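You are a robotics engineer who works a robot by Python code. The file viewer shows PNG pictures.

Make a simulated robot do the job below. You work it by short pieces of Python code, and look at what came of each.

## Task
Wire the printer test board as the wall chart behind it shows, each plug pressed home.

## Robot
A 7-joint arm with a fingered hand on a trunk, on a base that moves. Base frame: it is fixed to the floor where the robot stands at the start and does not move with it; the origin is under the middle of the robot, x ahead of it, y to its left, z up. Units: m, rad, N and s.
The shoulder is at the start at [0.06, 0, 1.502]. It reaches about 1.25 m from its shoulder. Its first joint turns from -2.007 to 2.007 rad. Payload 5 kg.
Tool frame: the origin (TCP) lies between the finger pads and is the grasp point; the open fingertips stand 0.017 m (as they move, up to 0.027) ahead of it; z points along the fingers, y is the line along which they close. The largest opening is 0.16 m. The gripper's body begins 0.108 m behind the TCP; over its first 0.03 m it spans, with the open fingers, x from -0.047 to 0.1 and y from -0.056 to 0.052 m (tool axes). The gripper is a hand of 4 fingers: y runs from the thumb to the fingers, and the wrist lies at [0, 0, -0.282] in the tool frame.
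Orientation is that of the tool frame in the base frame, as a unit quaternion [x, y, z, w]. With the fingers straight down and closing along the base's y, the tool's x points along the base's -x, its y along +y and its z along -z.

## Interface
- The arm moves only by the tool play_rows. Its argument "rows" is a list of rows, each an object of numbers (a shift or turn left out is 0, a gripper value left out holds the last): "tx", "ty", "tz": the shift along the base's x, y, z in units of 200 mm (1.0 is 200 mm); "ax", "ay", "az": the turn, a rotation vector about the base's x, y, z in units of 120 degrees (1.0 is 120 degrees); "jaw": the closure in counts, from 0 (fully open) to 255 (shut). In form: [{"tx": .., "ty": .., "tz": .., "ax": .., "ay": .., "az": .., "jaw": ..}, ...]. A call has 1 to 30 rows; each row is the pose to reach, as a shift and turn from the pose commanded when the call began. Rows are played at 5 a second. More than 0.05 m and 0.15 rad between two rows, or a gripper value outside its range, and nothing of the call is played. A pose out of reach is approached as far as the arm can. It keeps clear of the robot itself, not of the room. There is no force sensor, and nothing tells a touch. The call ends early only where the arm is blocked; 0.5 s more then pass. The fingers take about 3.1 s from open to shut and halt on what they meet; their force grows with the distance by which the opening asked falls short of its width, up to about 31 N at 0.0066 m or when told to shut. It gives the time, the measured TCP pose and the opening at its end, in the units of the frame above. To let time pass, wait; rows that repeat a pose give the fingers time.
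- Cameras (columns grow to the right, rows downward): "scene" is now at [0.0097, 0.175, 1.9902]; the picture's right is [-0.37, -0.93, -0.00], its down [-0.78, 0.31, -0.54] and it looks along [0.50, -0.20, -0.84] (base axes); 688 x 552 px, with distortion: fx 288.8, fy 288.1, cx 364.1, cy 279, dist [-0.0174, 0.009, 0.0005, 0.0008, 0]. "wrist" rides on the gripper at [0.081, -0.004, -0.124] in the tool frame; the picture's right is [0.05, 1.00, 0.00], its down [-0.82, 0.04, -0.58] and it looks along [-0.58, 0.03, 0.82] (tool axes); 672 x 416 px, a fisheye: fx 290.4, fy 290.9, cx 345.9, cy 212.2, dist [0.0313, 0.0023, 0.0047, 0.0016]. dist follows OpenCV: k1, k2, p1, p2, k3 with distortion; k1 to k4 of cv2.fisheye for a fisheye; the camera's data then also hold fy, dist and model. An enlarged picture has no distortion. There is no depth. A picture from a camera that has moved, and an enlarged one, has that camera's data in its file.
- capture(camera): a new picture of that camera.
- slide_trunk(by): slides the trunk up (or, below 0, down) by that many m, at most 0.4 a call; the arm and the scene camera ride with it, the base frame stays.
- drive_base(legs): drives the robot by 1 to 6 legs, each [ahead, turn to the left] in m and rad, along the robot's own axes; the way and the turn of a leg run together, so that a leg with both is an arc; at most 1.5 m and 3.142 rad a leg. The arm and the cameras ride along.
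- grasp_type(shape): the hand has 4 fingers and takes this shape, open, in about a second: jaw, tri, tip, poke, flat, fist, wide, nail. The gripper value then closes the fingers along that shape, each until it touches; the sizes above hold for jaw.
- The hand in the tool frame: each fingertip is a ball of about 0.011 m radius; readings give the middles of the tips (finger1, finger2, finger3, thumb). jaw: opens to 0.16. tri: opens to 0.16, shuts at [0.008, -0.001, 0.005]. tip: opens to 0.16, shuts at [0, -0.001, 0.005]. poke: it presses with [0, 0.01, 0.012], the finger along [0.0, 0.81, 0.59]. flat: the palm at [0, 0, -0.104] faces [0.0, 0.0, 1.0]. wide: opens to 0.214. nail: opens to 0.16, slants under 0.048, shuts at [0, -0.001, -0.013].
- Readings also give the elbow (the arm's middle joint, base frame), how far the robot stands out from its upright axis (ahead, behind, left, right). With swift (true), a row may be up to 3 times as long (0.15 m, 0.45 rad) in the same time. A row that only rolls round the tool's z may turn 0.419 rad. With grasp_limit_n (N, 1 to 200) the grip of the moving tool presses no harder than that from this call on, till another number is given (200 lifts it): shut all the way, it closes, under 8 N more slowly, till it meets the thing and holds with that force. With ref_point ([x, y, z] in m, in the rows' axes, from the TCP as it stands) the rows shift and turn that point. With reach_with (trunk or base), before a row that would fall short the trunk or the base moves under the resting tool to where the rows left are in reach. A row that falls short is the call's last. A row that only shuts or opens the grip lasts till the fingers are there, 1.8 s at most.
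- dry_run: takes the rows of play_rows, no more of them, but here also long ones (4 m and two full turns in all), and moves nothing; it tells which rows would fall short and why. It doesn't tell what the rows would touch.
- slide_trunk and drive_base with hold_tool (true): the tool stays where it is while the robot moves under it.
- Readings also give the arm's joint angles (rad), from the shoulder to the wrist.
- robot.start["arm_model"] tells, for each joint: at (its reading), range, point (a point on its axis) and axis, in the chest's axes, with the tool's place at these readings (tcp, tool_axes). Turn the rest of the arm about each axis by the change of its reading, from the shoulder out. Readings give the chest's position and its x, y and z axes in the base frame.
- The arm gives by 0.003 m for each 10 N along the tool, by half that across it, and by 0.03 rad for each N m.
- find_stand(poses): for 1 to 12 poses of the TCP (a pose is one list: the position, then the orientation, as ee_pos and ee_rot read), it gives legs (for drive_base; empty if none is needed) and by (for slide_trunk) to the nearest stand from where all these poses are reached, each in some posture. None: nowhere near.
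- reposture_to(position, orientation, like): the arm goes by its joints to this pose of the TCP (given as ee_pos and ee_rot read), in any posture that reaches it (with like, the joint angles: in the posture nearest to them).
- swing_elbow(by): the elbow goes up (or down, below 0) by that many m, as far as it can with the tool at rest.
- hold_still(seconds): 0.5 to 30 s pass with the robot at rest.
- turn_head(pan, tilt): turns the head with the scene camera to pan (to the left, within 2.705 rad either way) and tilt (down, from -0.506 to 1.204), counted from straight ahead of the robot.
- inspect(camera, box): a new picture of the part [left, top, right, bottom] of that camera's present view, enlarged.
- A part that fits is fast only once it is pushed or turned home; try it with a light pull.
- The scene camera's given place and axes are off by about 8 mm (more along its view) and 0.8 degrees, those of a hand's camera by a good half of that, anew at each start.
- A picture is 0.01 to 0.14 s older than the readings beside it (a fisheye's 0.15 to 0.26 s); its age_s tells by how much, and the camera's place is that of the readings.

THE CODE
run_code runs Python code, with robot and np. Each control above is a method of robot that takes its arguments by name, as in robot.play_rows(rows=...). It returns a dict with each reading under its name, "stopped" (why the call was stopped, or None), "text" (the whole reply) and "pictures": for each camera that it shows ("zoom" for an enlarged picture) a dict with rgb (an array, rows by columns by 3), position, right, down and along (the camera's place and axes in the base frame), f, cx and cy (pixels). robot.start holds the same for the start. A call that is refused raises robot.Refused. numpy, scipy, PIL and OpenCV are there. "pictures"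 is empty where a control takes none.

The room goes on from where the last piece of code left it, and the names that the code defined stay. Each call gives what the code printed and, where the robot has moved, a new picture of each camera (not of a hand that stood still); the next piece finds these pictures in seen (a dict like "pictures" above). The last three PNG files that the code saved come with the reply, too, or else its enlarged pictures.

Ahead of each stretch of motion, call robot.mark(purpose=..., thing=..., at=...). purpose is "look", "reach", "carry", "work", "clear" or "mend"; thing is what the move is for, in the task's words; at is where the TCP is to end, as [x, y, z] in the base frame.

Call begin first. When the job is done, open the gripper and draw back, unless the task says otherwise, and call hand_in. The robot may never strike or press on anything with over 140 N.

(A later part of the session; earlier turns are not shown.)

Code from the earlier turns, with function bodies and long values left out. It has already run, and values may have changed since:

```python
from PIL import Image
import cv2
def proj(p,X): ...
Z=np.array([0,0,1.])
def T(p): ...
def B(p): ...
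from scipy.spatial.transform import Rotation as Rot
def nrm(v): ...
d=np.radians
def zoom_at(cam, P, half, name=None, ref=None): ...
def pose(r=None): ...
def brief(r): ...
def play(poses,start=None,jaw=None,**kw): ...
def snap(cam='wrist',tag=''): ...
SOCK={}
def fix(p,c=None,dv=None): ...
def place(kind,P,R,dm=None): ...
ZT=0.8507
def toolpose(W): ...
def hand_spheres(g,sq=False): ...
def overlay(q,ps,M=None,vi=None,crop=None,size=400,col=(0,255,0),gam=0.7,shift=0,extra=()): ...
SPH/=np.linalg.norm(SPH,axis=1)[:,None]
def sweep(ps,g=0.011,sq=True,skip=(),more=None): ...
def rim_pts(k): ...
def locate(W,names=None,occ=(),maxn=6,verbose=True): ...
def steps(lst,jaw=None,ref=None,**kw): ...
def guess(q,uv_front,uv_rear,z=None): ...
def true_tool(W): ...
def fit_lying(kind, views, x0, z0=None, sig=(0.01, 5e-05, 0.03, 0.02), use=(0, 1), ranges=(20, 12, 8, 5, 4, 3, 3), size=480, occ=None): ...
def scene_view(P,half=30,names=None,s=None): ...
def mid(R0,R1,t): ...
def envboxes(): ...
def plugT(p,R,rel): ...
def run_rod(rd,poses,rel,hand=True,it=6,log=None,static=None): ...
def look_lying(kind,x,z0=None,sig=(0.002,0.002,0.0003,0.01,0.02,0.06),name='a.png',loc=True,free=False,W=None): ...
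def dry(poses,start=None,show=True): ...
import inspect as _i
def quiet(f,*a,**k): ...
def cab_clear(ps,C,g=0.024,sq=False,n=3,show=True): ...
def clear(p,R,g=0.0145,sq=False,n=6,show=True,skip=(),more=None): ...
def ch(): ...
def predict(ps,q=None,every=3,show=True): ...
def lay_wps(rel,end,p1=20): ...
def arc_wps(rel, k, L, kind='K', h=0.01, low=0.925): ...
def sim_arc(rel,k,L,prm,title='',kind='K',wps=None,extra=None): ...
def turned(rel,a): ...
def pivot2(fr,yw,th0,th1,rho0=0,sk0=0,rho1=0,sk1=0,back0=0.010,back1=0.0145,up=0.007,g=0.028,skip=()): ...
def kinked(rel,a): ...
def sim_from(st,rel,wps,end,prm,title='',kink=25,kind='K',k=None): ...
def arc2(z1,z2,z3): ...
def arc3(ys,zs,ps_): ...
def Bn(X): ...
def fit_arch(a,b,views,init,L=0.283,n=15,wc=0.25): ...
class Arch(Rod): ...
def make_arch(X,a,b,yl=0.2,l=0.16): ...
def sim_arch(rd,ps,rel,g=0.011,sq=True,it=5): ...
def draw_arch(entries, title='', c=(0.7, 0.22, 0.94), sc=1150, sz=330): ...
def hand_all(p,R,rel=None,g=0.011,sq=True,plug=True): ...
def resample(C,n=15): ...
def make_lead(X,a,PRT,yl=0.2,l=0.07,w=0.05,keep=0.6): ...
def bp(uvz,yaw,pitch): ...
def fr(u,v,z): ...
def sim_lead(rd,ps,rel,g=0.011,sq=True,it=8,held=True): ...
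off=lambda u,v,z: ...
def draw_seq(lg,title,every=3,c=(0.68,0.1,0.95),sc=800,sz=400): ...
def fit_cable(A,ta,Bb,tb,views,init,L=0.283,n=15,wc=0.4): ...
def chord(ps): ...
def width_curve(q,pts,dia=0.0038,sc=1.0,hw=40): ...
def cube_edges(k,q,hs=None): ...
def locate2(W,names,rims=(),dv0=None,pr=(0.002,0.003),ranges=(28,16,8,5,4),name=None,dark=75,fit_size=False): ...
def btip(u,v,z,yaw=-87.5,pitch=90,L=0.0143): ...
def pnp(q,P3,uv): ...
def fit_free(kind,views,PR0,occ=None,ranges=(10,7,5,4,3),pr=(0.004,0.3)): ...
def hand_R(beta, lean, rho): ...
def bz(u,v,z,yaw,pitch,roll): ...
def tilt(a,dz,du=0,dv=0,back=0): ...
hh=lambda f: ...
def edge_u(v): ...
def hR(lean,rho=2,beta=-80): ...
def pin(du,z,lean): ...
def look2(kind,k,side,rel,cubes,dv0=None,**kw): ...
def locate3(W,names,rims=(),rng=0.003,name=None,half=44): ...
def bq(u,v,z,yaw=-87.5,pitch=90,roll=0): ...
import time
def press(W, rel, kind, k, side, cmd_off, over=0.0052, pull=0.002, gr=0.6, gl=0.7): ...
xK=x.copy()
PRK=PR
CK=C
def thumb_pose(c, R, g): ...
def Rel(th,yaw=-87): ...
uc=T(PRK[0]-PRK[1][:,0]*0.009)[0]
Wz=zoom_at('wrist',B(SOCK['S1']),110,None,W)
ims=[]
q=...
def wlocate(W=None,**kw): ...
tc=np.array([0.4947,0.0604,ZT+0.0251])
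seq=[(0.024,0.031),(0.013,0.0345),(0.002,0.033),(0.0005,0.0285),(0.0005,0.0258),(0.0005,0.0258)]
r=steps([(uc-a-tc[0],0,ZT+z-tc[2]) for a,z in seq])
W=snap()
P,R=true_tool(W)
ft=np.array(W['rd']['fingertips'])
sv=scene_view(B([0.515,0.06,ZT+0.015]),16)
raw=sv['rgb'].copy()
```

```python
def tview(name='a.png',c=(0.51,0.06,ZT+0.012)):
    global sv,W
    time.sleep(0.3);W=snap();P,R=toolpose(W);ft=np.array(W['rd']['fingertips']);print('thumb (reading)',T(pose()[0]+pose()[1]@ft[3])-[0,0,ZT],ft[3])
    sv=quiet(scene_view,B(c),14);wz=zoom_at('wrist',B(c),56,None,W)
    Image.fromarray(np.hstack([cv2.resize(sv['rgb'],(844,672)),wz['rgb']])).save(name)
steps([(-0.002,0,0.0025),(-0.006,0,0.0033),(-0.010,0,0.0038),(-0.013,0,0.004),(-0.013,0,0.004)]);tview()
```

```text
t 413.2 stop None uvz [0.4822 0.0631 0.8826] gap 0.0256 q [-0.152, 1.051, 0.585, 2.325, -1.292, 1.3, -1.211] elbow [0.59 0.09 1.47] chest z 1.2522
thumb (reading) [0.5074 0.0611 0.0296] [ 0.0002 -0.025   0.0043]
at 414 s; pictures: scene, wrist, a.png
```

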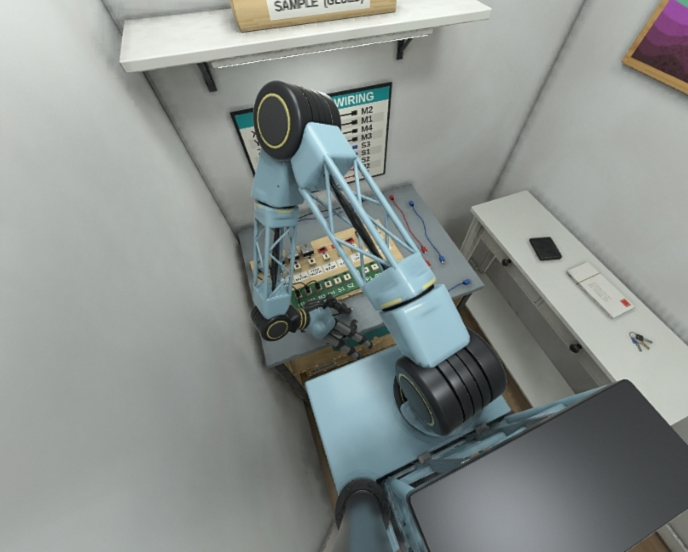

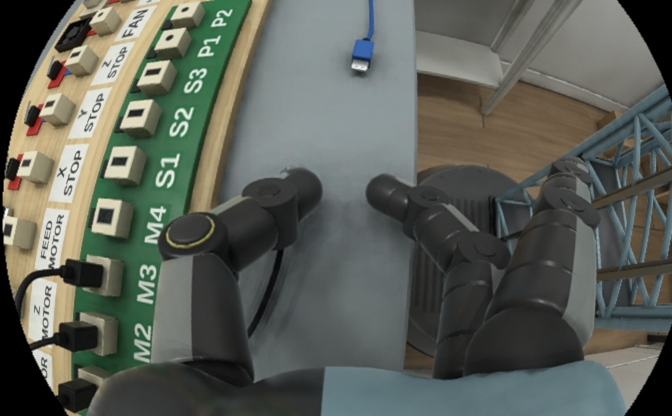

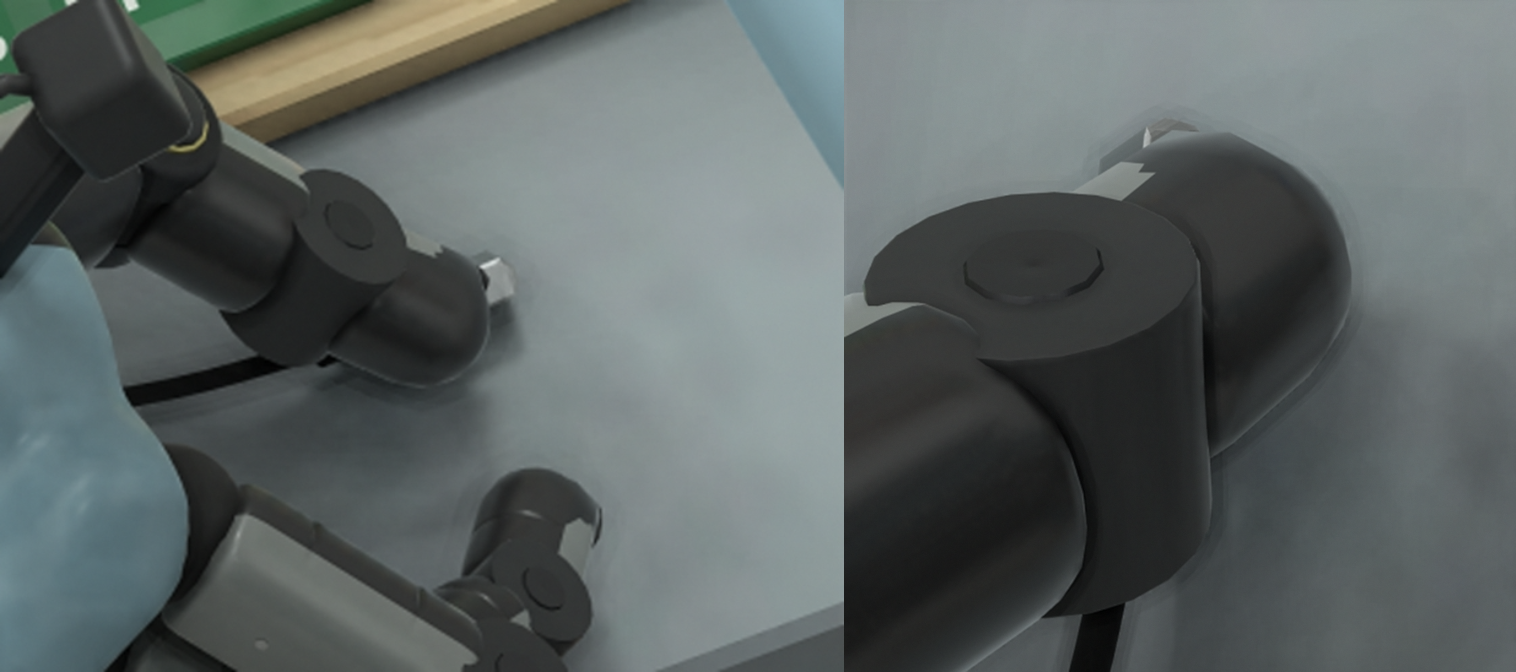

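```python
steps([(-0.003,0,-0.0002),(-0.006,0,-0.0008),(-0.009,0,-0.0018),(-0.009,0,-0.0018)]);tview()
```

```text
t 414.6 stop None uvz [0.4733 0.0631 0.8788] gap 0.0261 q [-0.161, 1.061, 0.583, 2.335, -1.292, 1.29, -1.196] elbow [0.6  0.1  1.46] chest z 1.2508
thumb (reading) [0.4999 0.0621 0.0257] [-0.0003 -0.0265  0.0035]
at 415 s; pictures: scene, wrist, a.png
```

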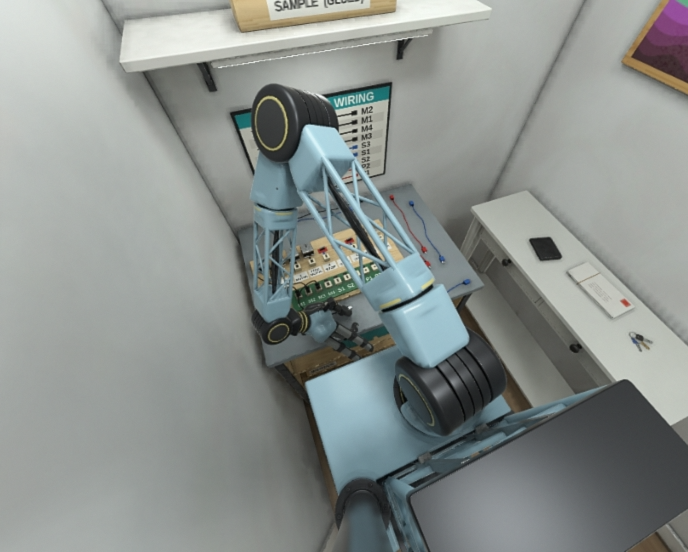

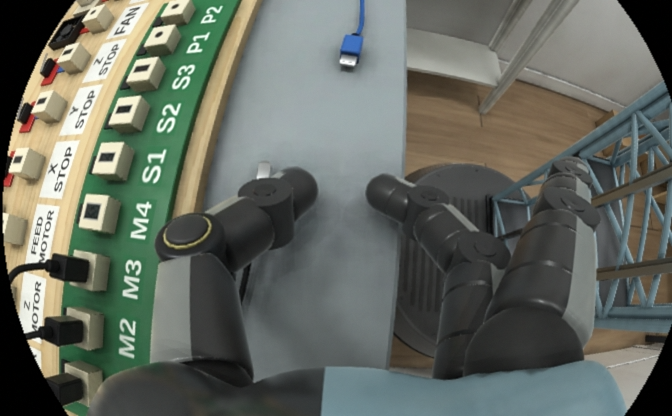

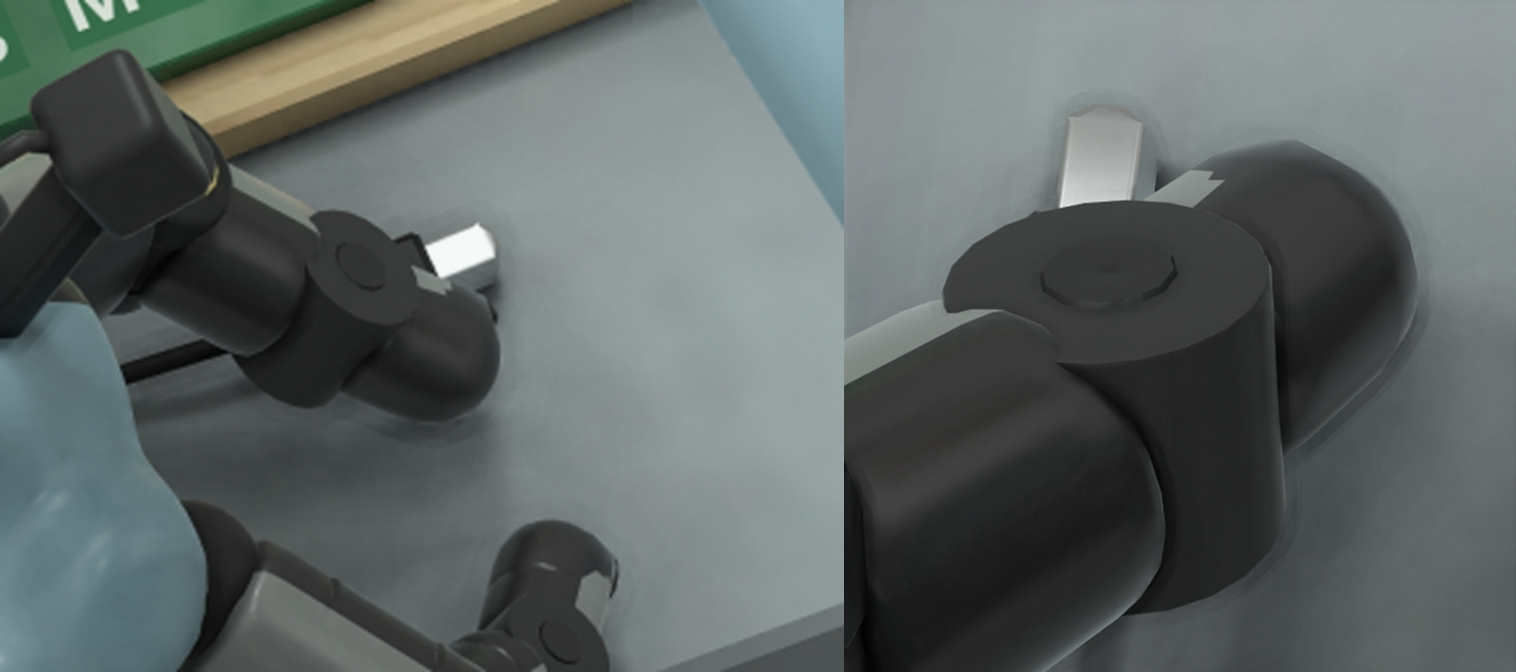

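```python
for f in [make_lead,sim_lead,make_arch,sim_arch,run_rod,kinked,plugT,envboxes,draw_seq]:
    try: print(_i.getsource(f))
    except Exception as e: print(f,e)
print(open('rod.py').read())
def ptrans(C,t0,y0):
    D=np.diff(C,axis=0);t=np.r_[[t0],D/np.linalg.norm(D,axis=1)[:,None]];y=np.array(y0,float)
    for a,b in zip(t[:-1],t[1:]):
        ax=np.cross(a,b);s=np.linalg.norm(ax)
        if s>1e-9: y=Rot.from_rotvec(ax/s*np.arctan2(s,a@b)).apply(y)
    rt=nrm(np.cross(t[-1],Z));up=np.cross(rt,t[-1]);return np.degrees(np.arctan2(y@up,y@rt))
print('geometric roll',ptrans(CK,np.array([0,0,1.]),[1,0,0]))
```

```text
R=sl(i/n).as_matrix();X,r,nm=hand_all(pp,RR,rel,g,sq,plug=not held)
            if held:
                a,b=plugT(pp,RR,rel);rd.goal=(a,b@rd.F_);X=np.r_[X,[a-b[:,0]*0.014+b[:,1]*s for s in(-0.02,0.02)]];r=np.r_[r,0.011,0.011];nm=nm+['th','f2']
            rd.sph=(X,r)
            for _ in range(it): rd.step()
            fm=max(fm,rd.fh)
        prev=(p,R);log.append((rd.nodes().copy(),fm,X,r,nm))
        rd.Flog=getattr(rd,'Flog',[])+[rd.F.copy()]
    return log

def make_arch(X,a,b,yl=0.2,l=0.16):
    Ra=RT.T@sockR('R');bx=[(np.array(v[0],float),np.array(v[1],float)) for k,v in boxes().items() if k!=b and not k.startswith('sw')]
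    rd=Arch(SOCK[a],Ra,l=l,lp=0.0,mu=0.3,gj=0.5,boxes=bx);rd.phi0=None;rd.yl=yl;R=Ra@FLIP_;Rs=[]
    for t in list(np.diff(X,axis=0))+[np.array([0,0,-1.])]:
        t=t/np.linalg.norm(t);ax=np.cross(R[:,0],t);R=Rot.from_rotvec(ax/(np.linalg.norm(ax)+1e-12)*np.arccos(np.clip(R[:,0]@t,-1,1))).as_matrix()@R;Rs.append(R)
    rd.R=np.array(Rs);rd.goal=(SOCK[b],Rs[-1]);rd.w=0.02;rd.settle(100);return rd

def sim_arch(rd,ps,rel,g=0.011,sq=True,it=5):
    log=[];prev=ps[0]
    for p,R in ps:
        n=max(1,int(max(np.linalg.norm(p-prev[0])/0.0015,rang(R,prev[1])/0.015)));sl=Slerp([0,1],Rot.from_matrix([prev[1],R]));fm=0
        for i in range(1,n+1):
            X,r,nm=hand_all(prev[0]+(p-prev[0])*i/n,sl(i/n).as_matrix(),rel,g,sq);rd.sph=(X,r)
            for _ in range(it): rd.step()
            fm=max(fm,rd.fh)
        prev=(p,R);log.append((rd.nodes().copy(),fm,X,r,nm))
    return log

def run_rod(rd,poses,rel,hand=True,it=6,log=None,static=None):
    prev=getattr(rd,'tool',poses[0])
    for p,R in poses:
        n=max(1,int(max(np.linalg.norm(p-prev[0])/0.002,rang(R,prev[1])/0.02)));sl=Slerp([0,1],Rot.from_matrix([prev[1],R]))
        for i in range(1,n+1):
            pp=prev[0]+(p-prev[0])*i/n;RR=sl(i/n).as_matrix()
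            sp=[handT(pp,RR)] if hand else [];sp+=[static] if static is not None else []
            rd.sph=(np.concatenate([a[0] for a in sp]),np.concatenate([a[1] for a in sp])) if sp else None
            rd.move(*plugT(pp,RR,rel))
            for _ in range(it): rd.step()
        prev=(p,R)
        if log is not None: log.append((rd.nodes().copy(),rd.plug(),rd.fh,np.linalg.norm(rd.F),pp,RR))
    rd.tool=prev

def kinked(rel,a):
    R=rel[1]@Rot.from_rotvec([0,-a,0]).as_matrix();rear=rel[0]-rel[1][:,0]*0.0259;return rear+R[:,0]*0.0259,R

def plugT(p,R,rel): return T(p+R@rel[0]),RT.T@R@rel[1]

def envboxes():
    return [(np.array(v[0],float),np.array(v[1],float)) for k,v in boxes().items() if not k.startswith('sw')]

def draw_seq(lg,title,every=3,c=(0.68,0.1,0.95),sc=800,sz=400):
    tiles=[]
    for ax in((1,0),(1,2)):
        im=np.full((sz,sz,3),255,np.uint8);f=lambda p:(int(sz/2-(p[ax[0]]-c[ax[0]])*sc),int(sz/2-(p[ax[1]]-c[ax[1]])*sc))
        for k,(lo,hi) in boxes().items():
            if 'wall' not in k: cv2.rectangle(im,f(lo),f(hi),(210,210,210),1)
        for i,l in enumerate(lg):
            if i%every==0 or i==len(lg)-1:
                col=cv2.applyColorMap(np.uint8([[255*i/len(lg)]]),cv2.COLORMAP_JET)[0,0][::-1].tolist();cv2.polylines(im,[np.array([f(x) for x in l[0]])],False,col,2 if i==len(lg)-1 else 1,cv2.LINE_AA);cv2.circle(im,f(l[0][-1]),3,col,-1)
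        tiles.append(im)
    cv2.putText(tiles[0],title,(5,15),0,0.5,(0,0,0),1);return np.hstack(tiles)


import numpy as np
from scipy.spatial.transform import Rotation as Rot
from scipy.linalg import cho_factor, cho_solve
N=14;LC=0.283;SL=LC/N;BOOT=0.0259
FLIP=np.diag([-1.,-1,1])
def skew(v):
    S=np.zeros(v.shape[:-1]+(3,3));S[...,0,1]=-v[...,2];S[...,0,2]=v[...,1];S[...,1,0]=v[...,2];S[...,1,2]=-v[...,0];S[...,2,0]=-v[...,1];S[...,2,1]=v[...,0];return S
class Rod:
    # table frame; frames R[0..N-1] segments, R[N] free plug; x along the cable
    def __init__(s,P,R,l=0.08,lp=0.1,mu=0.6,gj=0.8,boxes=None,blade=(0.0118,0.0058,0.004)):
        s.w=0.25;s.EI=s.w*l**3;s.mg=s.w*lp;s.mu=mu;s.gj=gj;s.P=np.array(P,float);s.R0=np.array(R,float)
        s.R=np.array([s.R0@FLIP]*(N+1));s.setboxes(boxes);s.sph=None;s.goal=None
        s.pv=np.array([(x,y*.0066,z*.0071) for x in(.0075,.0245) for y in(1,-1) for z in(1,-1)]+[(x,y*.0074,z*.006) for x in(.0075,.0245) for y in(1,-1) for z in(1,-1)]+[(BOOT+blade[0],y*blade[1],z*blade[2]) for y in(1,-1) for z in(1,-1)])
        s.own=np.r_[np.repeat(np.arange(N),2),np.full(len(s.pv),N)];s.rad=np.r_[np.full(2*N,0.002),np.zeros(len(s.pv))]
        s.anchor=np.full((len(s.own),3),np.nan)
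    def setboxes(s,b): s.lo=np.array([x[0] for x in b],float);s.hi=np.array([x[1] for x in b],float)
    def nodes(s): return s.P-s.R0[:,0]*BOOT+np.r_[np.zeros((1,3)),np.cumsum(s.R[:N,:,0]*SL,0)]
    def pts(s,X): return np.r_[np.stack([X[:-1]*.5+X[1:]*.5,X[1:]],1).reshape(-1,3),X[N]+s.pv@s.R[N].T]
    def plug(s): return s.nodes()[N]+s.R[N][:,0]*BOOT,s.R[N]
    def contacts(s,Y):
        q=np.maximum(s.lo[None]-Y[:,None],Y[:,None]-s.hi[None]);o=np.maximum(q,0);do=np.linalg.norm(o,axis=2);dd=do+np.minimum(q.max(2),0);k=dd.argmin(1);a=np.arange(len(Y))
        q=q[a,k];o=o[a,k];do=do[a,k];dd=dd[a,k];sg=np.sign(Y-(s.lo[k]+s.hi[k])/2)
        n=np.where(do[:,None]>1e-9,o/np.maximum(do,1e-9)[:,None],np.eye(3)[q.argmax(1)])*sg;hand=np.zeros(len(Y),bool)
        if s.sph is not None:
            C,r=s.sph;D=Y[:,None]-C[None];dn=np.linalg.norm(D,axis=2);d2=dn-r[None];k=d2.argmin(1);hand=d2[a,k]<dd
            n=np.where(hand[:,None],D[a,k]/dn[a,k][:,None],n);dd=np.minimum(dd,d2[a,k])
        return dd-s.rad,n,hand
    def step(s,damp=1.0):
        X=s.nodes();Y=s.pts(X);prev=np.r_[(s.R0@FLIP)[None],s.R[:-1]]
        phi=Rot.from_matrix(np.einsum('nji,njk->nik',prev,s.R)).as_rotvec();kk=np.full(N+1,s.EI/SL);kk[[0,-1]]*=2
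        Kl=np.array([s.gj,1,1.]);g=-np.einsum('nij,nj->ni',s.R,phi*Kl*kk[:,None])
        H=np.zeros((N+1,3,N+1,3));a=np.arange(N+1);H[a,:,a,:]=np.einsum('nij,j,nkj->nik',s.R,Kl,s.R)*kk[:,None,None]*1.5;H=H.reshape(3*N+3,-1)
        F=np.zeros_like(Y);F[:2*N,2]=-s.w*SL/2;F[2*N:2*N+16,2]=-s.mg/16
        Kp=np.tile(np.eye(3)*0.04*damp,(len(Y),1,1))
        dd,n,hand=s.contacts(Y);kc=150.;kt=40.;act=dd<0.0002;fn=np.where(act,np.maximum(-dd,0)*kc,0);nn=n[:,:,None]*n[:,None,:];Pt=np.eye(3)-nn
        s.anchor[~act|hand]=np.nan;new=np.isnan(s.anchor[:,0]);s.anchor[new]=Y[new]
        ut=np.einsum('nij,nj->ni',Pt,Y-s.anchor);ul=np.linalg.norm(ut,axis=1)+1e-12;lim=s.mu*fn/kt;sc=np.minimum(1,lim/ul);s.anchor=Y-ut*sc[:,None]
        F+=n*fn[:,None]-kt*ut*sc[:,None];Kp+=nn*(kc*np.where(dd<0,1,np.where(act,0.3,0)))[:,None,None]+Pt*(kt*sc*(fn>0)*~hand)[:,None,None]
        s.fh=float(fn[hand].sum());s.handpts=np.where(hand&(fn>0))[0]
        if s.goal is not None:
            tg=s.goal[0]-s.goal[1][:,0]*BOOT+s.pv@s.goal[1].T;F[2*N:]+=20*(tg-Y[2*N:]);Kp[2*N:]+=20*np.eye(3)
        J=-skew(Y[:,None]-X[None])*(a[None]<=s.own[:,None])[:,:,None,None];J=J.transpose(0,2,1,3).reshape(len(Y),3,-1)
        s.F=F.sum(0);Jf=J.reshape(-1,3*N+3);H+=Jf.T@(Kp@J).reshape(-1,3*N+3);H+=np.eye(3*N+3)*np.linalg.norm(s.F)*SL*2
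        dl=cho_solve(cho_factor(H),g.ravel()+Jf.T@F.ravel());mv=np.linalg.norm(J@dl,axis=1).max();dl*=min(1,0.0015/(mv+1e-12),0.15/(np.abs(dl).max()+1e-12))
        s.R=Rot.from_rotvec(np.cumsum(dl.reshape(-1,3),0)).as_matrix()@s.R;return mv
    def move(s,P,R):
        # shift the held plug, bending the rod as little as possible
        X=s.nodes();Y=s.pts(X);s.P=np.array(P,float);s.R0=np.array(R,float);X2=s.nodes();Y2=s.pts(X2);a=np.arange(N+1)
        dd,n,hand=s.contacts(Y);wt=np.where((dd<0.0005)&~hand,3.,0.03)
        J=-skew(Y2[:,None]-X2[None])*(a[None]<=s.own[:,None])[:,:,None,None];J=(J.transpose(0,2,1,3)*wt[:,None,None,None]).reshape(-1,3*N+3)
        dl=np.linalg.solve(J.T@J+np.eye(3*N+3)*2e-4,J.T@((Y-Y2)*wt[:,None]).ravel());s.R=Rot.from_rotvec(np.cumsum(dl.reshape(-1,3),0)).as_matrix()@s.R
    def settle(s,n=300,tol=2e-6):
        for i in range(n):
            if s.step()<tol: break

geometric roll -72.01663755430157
at 415 s; pictures: none, as the robot has not moved
```

```python
def thumb_tool(g):
    nm,c,r=hand_spheres(g,False);return c[nm.index('thtip')]
for g in(0.026,0.04,0.06): print(g,thumb_tool(g))
for th in(40,50,65):
  for yaw in(-87,-72):
    for g in(0.026,0.05):
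        R_=Rel(th,yaw);p_=B([0.5428,0.061,ZT+0.0155])-R_@thumb_tool(g)
        o=[x for x in clear(p_,R_,g,False,show=False) if not(x[1] in('thtip','f2tip') and x[2]=='table')][:3];print(th,yaw,g,o,cab_clear([(p_,R_)],CK[:12],g,show=False)[0][::2])
```

```text
0.026 [ 0.     -0.0265  0.004 ]
0.04 [ 0.     -0.0335  0.004 ]
0.06 [ 0.     -0.0435  0.004 ]
40 -87 0.026 [(-0.1, 'thdip', 'board'), (6.9, 'thm', 'pcb'), (10.8, 'f3m', 'table')] (np.float64(23.2), 'body')
40 -87 0.05 [(1.5, 'thdip', 'board'), (9.4, 'thm', 'pcb'), (15.3, 'f3pip', 'table')] (np.float64(30.6), 'body')
40 -72 0.026 [(4.1, 'thdip', 'board'), (11.7, 'thpip', 'pcb'), (15.4, 'f3pip', 'table')] (np.float64(38.6), 'thpip')
40 -72 0.05 [(5.8, 'thdip', 'board'), (14.9, 'thm', 'pcb'), (18.4, 'f3pip', 'table')] (np.float64(37.1), 'thpip')
50 -87 0.026 [(1.8, 'thdip', 'board'), (9.5, 'thm', 'pcb'), (17.2, 'f3dip', 'table')] (np.float64(37.5), 'body')
50 -87 0.05 [(3.4, 'thdip', 'board'), (11.6, 'thdip', 'pcb'), (25.0, 'f3m', 'table')] (np.float64(42.0), 'thpip')
50 -72 0.026 [(5.2, 'thdip', 'board'), (13.5, 'thm', 'pcb'), (22.0, 'f3dip', 'table')] (np.float64(46.0), 'thpip')
50 -72 0.05 [(6.7, 'thd', 'board'), (16.1, 'thdip', 'pcb'), (29.4, 'f3pip', 'table')] (np.float64(46.1), 'thpip')
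65 -87 0.026 [(4.7, 'thdip', 'board'), (11.1, 'thdip', 'pcb'), (26.0, 'f3dip', 'table')] (np.float64(43.3), 'thpip')
65 -87 0.05 [(5.6, 'thd', 'board'), (12.9, 'thdip', 'pcb'), (34.2, 'f3dip', 'table')] (np.float64(46.4), 'thpip')
65 -72 0.026 [(5.8, 'thd', 'board'), (14.1, 'thdip', 'pcb'), (29.4, 'f3dip', 'table')] (np.float64(46.3), 'thpip')
65 -72 0.05 [(6.7, 'thd', 'board'), (15.9, 'thdip', 'pcb'), (37.9, 'f3dip', 'table')] (np.float64(50.5), 'thpip')
at 415 s; pictures: none, as the robot has not moved
```

```python
p0,R0=pose();tl=np.array([0,-0.026,0.004]);R1=Rel(45,-75)
cs=[(0.502,0.0615,0.033),(0.512,0.061,0.037),(0.526,0.061,0.037),(0.5395,0.061,0.031),(0.5438,0.061,0.0225),(0.5438,0.061,0.0168),(0.5438,0.061,0.0168)]
fs=[0.05,0.35,0.7,0.95,1,1,1]
ps=[(B([c[0],c[1],ZT+c[2]])-mid(R0,R1,f)@tl,mid(R0,R1,f)) for c,f in zip(cs,fs)]
sweep(ps,0.026,False);predict(ps)
if dry(ps,(p0,R0)):
    robot.mark(purpose='mend',thing='roll the feed motor plug flat',at=list(ps[-1][0]))
    play(ps,(p0,R0))
    tview('b.png',(0.525,0.06,ZT+0.01))
    W,x2,PR2=look_lying('K',xK)
    P,R=true_tool(W);ft=np.array(W['rd']['fingertips']);print('thumb',T(P+R@ft[3])-[0,0,ZT])
```

```text
min clearance [((3.4, 'thdip', 'board'), 5), ((3.4, 'thdip', 'board'), 6), ((7.6, 'thdip', 'board'), 4)]
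0 [-0.15  1.04  0.59  2.35 -1.29  1.29 -1.21] [0.59 0.09 1.47] 
3 [-0.11  0.99  0.58  2.39 -1.47  1.24 -1.31] [0.58 0.07 1.49] 
6 [-0.11  1.02  0.56  2.38 -1.5   1.23 -1.3 ] [0.59 0.08 1.48] 
  elbow max v 0.09 max u 0.59  min q6 1.23  q7 -1.31..-1.21  q5 -1.50..-1.29
t 416.4 stop None uvz [0.5182 0.0584 0.8706] gap 0.0258 q [-0.119, 1.026, 0.56, 2.37, -1.501, 1.237, -1.3] elbow [0.59 0.08 1.48] chest z 1.2535
 err mm [0.2 1.4 0.3] rot [-0.003  -0.0012 -0.0007]
thumb (reading) [0.543  0.0621 0.0172] [ 0.0001 -0.0249  0.0039]
cam  M4:16/0.03 S1:19/0.03 S2:27/0.05 S3:29/0.05 XS:19/0.14 YS:15/0.09 dv [ 0.35 -1.78 -1.   -0.22 -0.24  1.19] sd [0.15 0.18 0.19]
search 0.63 (next 0.62) [-0.8 -1.2  0.4 -0.2 -4.1 15.5]
search 0.66 (next -) [ 0.   0.   0.4 -4.7 -0.1  2.4]
plug front [0.5223 0.0529 0.8573] yaw,pitch,roll [-87.3   1.   91.3] lift mm -0.9
thumb [0.5427 0.0599 0.0177]
at 416 s; pictures: scene, wrist, b.png, a.png
```

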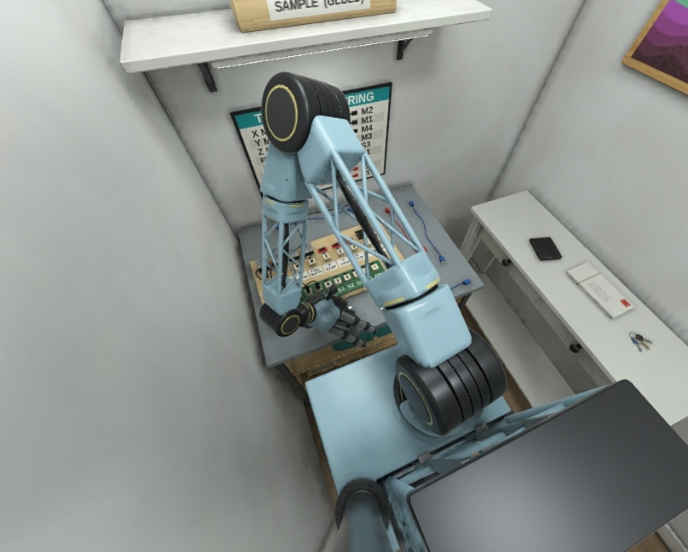

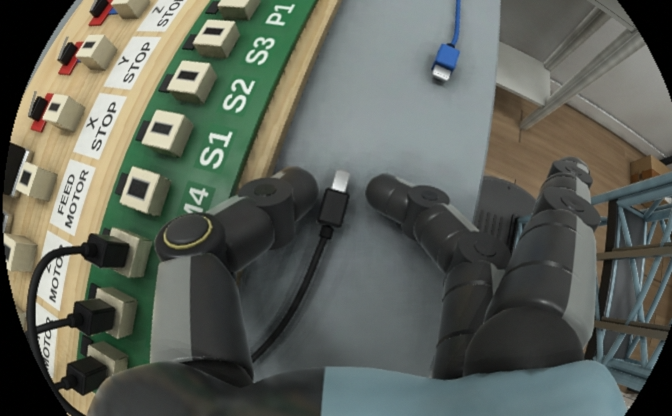

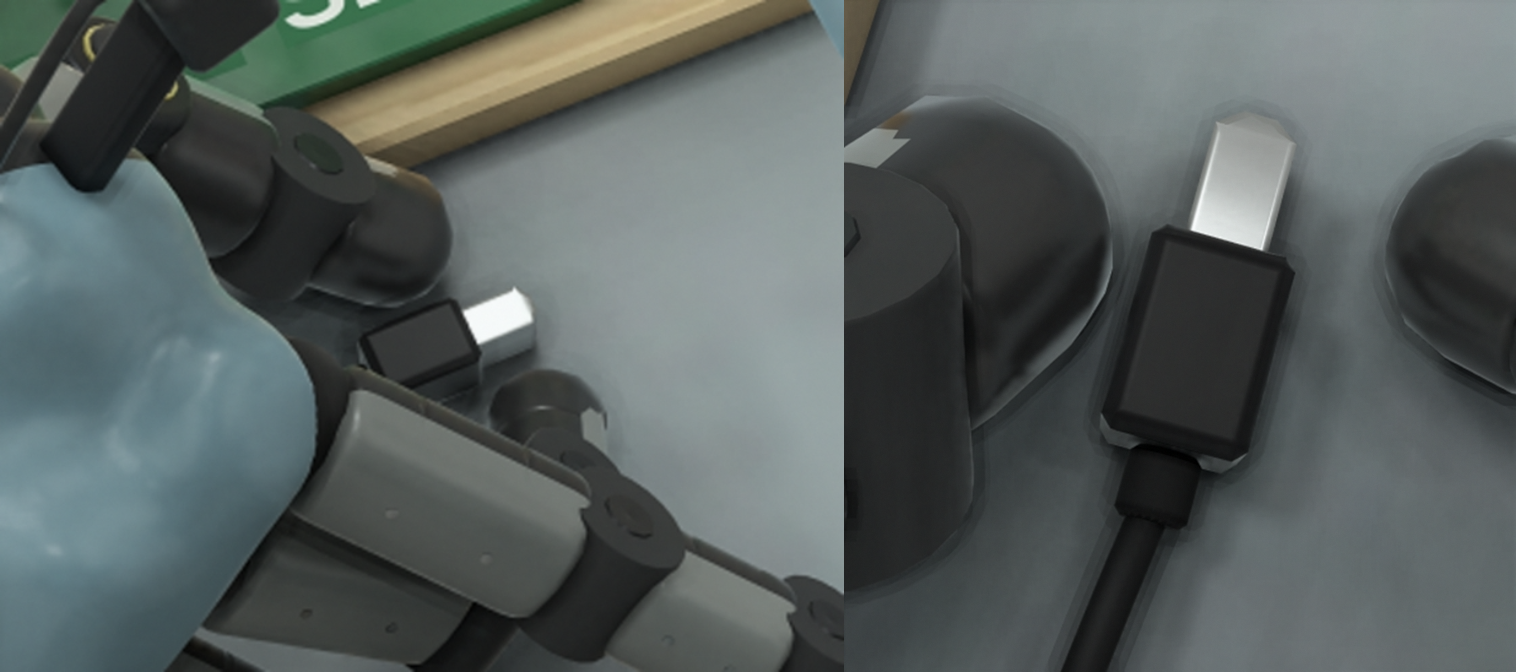

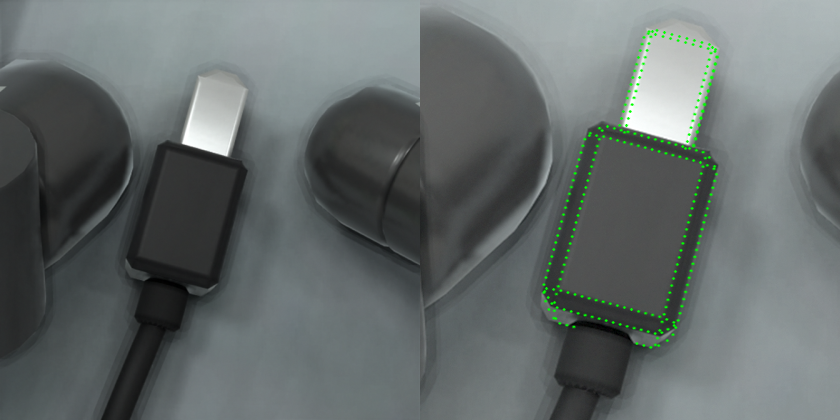

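```python
seq=[(0.0005,-0.0018),(0.003,0.0002),(0.006,0.0025),(0.010,0.0045),(0.014,0.0055),(0.018,0.0055),(0.022,0.005),(0.022,0.005)]
steps([(-a,0.001,z) for a,z in seq]);tview('a.png',(0.505,0.06,ZT+0.01))
```

```text
t 418.2 stop None uvz [0.4956 0.0577 0.8746] gap 0.0257 q [-0.129, 1.028, 0.579, 2.412, -1.494, 1.244, -1.248] elbow [0.59 0.08 1.48] chest z 1.2536
thumb (reading) [0.5215 0.0618 0.0216] [ 0.0003 -0.0261  0.0037]
at 418 s; pictures: scene, wrist, a.png
```

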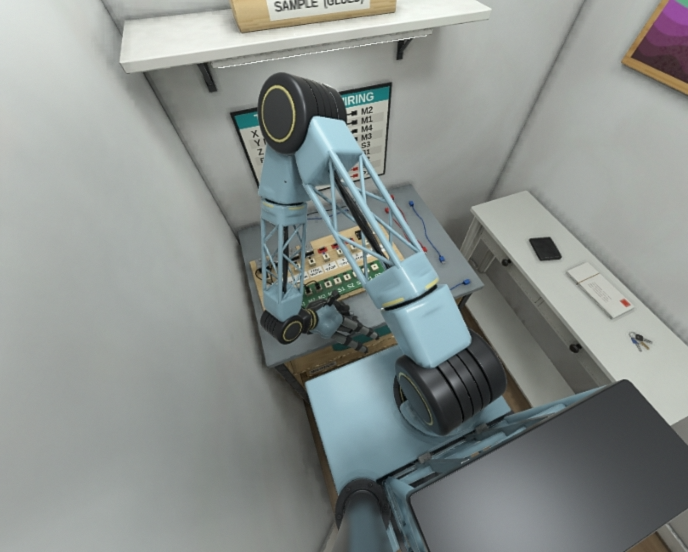

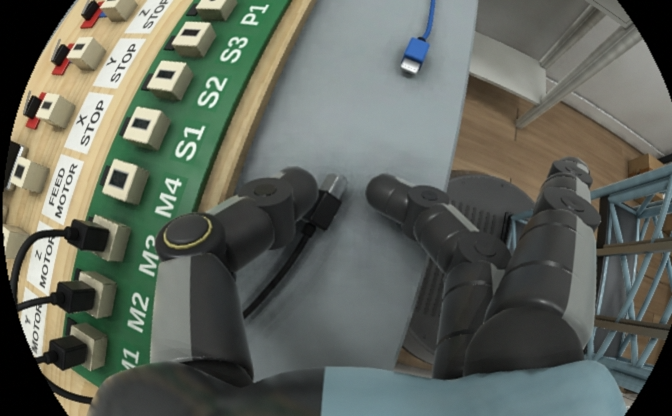

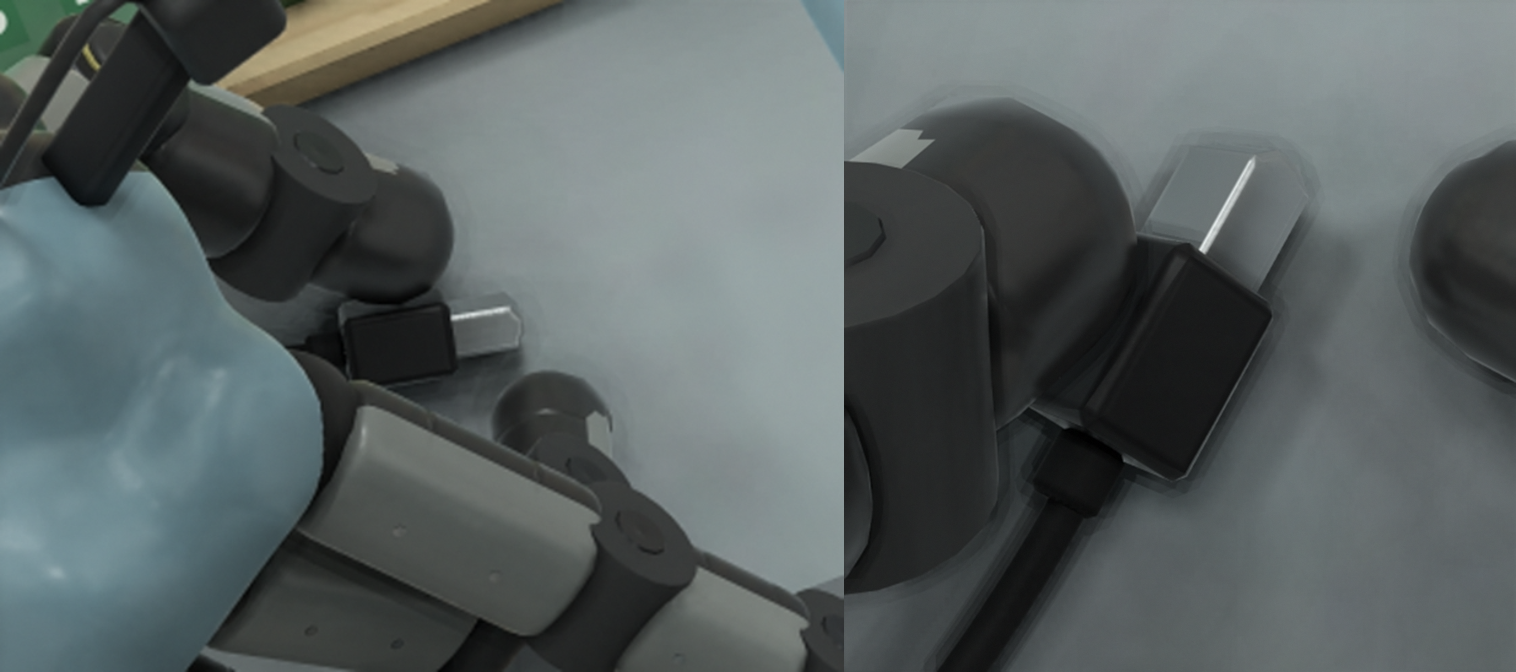

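```python
locate(W);wz=zoom_at('wrist',B([0.503,0.06,ZT+0.01]),56,None,W);qz=fix(wz,None,W['dv'])
P,R=true_tool(W);ft=np.array(W['rd']['fingertips']);thc=P+R@ft[3];print('thumb',T(thc)-[0,0,ZT])
a,yw=guess(qz,(365,255),(262,410),ZT+0.017);print(a,np.degrees(yw))
res=[]
for roll in(30,50,130,150):
    x,PR,rms,M=fit_lying('K',[sv,qz],[a[0],a[1],0,yw,0,d(roll)],sig=(0.01,0.0003,0.1,0.3),occ=[toolpose(W)[0]+toolpose(W)[1]@ft[3]+SPH*0.0135])
    print(roll,np.round(x[:3],4),np.round(np.degrees(x[3:]),1),round(rms,2),'y',np.round(T(PR[1][:,1]),2));res.append((rms,x,PR))
Image.fromarray(np.vstack([np.hstack([overlay(v_,place('K',*r_[2]),size=380) for r_ in res]) for v_ in(sv,qz)])).save('a.png')
```

```text
cam  M4:24/0.07 S1:27/0.23 S2:22/0.16 S3:21/0.04 XS:14/0.05 YS:13/0.17 dv [-2.27 -1.12 -1.6   0.68  9.23  0.6 ] sd [0.15 0.2  0.23]
thumb [0.5221 0.0611 0.023 ]
[0.502  0.0558] -105.40010595407709
30 [ 0.5031  0.0558 -0.0004] [-109.    -0.3   27. ] 0.79 y [ 0.84 -0.29  0.45]
50 [ 0.5026  0.0561 -0.0001] [-105.3   -0.3   95.1] 0.75 y [-0.08  0.03  1.  ]
130 [0.5026 0.0561 0.0002] [-107.3   -1.8  103.1] 0.8 y [-0.21  0.1   0.97]
150 [ 0.5012  0.056  -0.0003] [-109.4   -5.   183.6] 0.77 y [-0.94  0.33 -0.06]
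at 418 s; pictures: a.png
```

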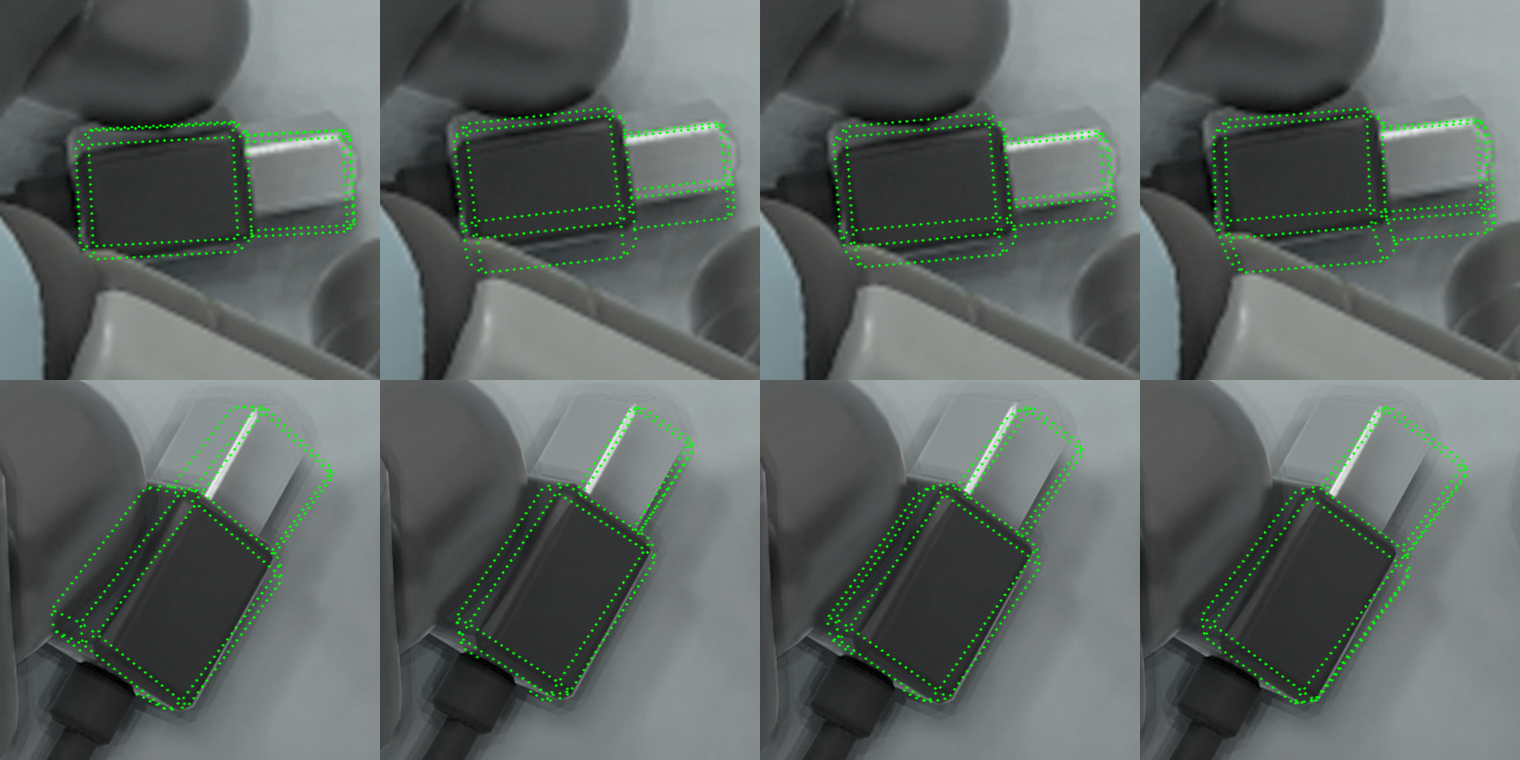

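```python
res=[]
for roll in(118,126,134,142):
    x,PR,rms,M=fit_lying('K',[sv,qz],[0.5045,0.0555,0,d(-105),0,d(roll)],sig=(0.01,0.0001,0.03,0.001),ranges=(12,8,5,4,3,3),occ=[toolpose(W)[0]+toolpose(W)[1]@ft[3]+SPH*0.0135])
    print(roll,np.round(x[:3],4),np.round(np.degrees(x[3:]),1),round(rms,2),'y',np.round(T(PR[1][:,1]),2));res.append((rms,x,PR))
Image.fromarray(np.vstack([np.hstack([overlay(v_,place('K',*r_[2]),size=380) for r_ in res]) for v_ in(sv,qz)])).save('a.png')
```

```text
118 [ 0.5045  0.0557 -0.    ] [-103.8    0.5  118. ] 0.74 y [-0.46  0.1   0.88]
126 [0.5052 0.0557 0.    ] [-102.3    1.5  126. ] 0.76 y [-0.58  0.1   0.81]
134 [0.5053 0.0557 0.    ] [-102.1    1.7  134. ] 0.74 y [-0.68  0.12  0.72]
142 [0.5055 0.0557 0.0002] [-101.3    1.1  141.9] 0.75 y [-0.77  0.14  0.62]
at 418 s; pictures: a.png
```

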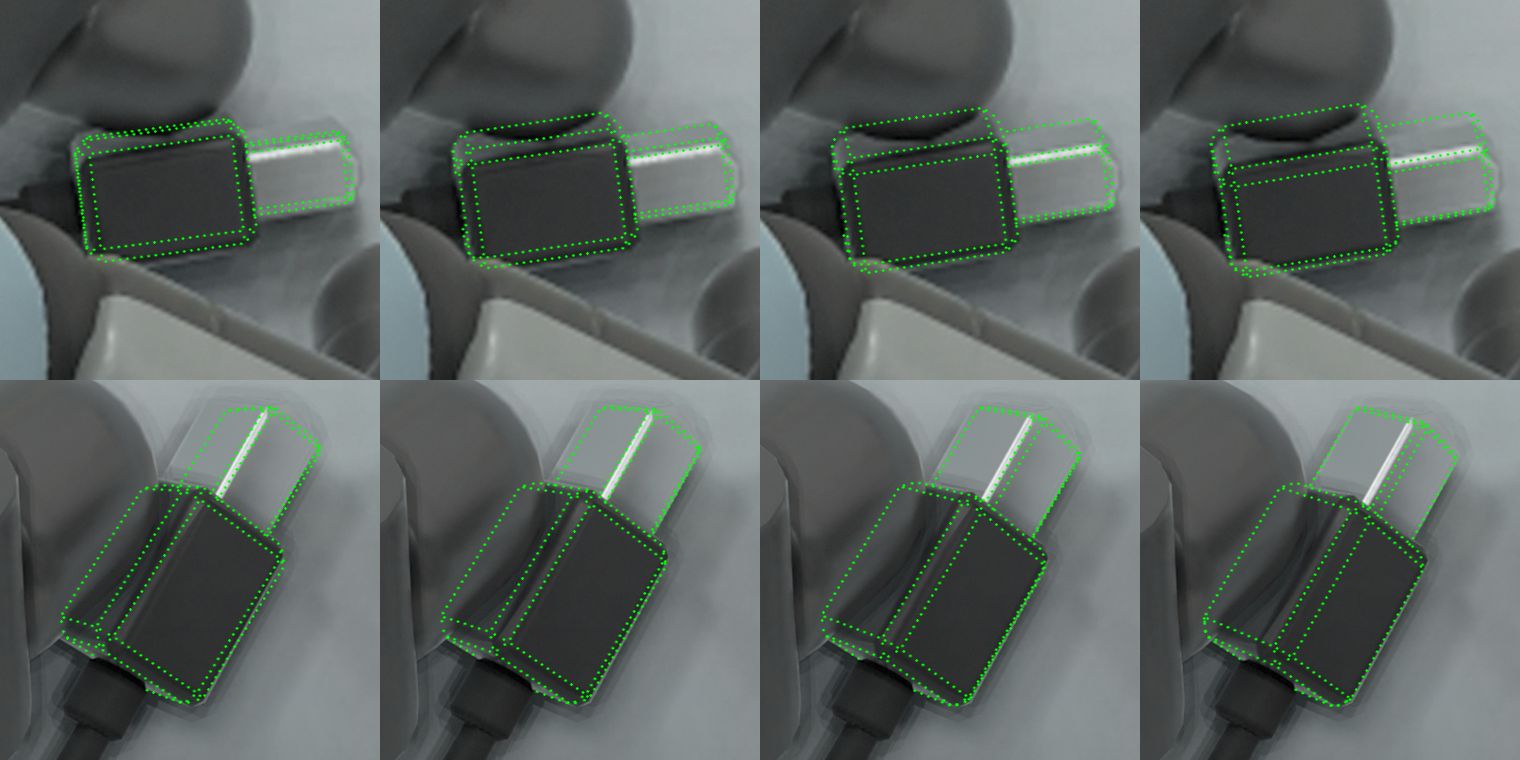

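```python
seq=[(0.002,0.0008),(0.005,0.0017),(0.009,0.0027),(0.0125,0.0032),(0.015,0.0032),(0.015,0.0032)]
steps([(-a*0.978,a*0.208,z) for a,z in seq]);tview('a.png',(0.5,0.06,ZT+0.01))
```

```text
t 419.6 stop None uvz [0.4804 0.0602 0.8788] gap 0.0257 q [-0.145, 1.023, 0.59, 2.436, -1.482, 1.244, -1.218] elbow [0.58 0.09 1.48] chest z 1.2536
thumb (reading) [0.5064 0.0643 0.0258] [ 0.0003 -0.0261  0.0037]
at 420 s; pictures: scene, wrist, a.png
```

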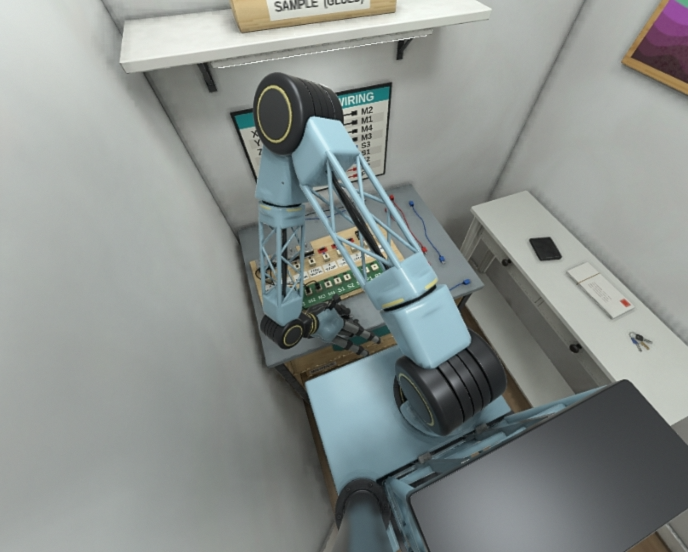

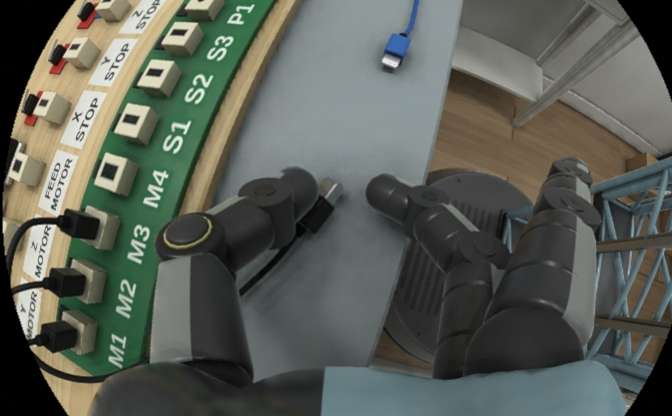

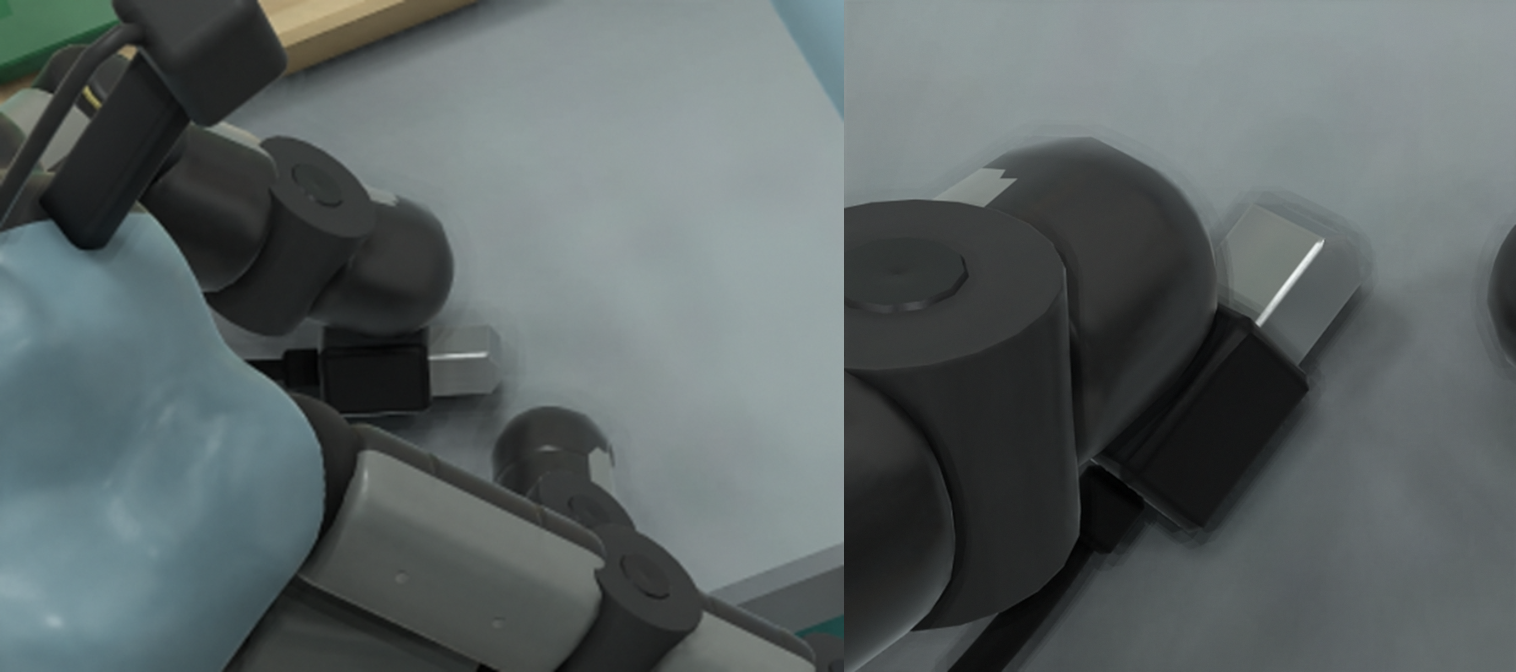

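```python
def roll_fit(x0,rolls):
    global qz,thc
    locate(W);wz=zoom_at('wrist',B([x0[0],x0[1]+0.005,ZT+0.01]),56,None,W);qz=fix(wz,None,W['dv'])
    P,R=true_tool(W);ft=np.array(W['rd']['fingertips']);thc=P+R@ft[3];print('thumb',T(thc)-[0,0,ZT]);res=[]
    for roll in rolls:
        x,PR,rms,M=fit_lying('K',[sv,qz],[x0[0],x0[1],0,d(x0[2]),0,d(roll)],sig=(0.01,0.0001,0.03,0.001),ranges=(16,12,8,5,4,3,3),occ=[toolpose(W)[0]+toolpose(W)[1]@ft[3]+SPH*0.0135])
        print(roll,np.round(x[:3],4),np.round(np.degrees(x[3:]),1),round(rms,2),'thumb in plug mm',np.round(PR[1].T@(thc-PR[0])*1000,1));res.append((rms,x,PR))
    Image.fromarray(np.vstack([np.hstack([overlay(v_,place('K',*r_[2]),size=380) for r_ in res]) for v_ in(sv,qz)])).save('a.png');return res
res=roll_fit((0.490,0.0605,-111),(134,140,146,152))
```

```text
cam  M4:32/0.18 S1:23/0.05 S2:27/0.04 S3:21/0.02 XS:29/0.13 YS:21/0.10 dv [-0.12 -0.56  0.05 -1.68  1.01  1.11] sd [0.14 0.18 0.2 ]
thumb [0.507  0.0635 0.027 ]
134 [0.4917 0.0612 0.    ] [-110.8   -2.   134. ] 0.58 thumb in plug mm [ -7.    3.2 -21.8]
140 [0.4922 0.0611 0.0001] [-109.3   -1.8  139.9] 0.55 thumb in plug mm [ -6.6   1.1 -21.7]
146 [0.4921 0.0611 0.    ] [-110.    -1.5  146. ] 0.52 thumb in plug mm [ -6.9  -1.2 -21.9]
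152 [0.4922 0.0611 0.    ] [-109.9   -1.7  152. ] 0.56 thumb in plug mm [ -6.8  -3.3 -21.7]
at 420 s; pictures: a.png
```

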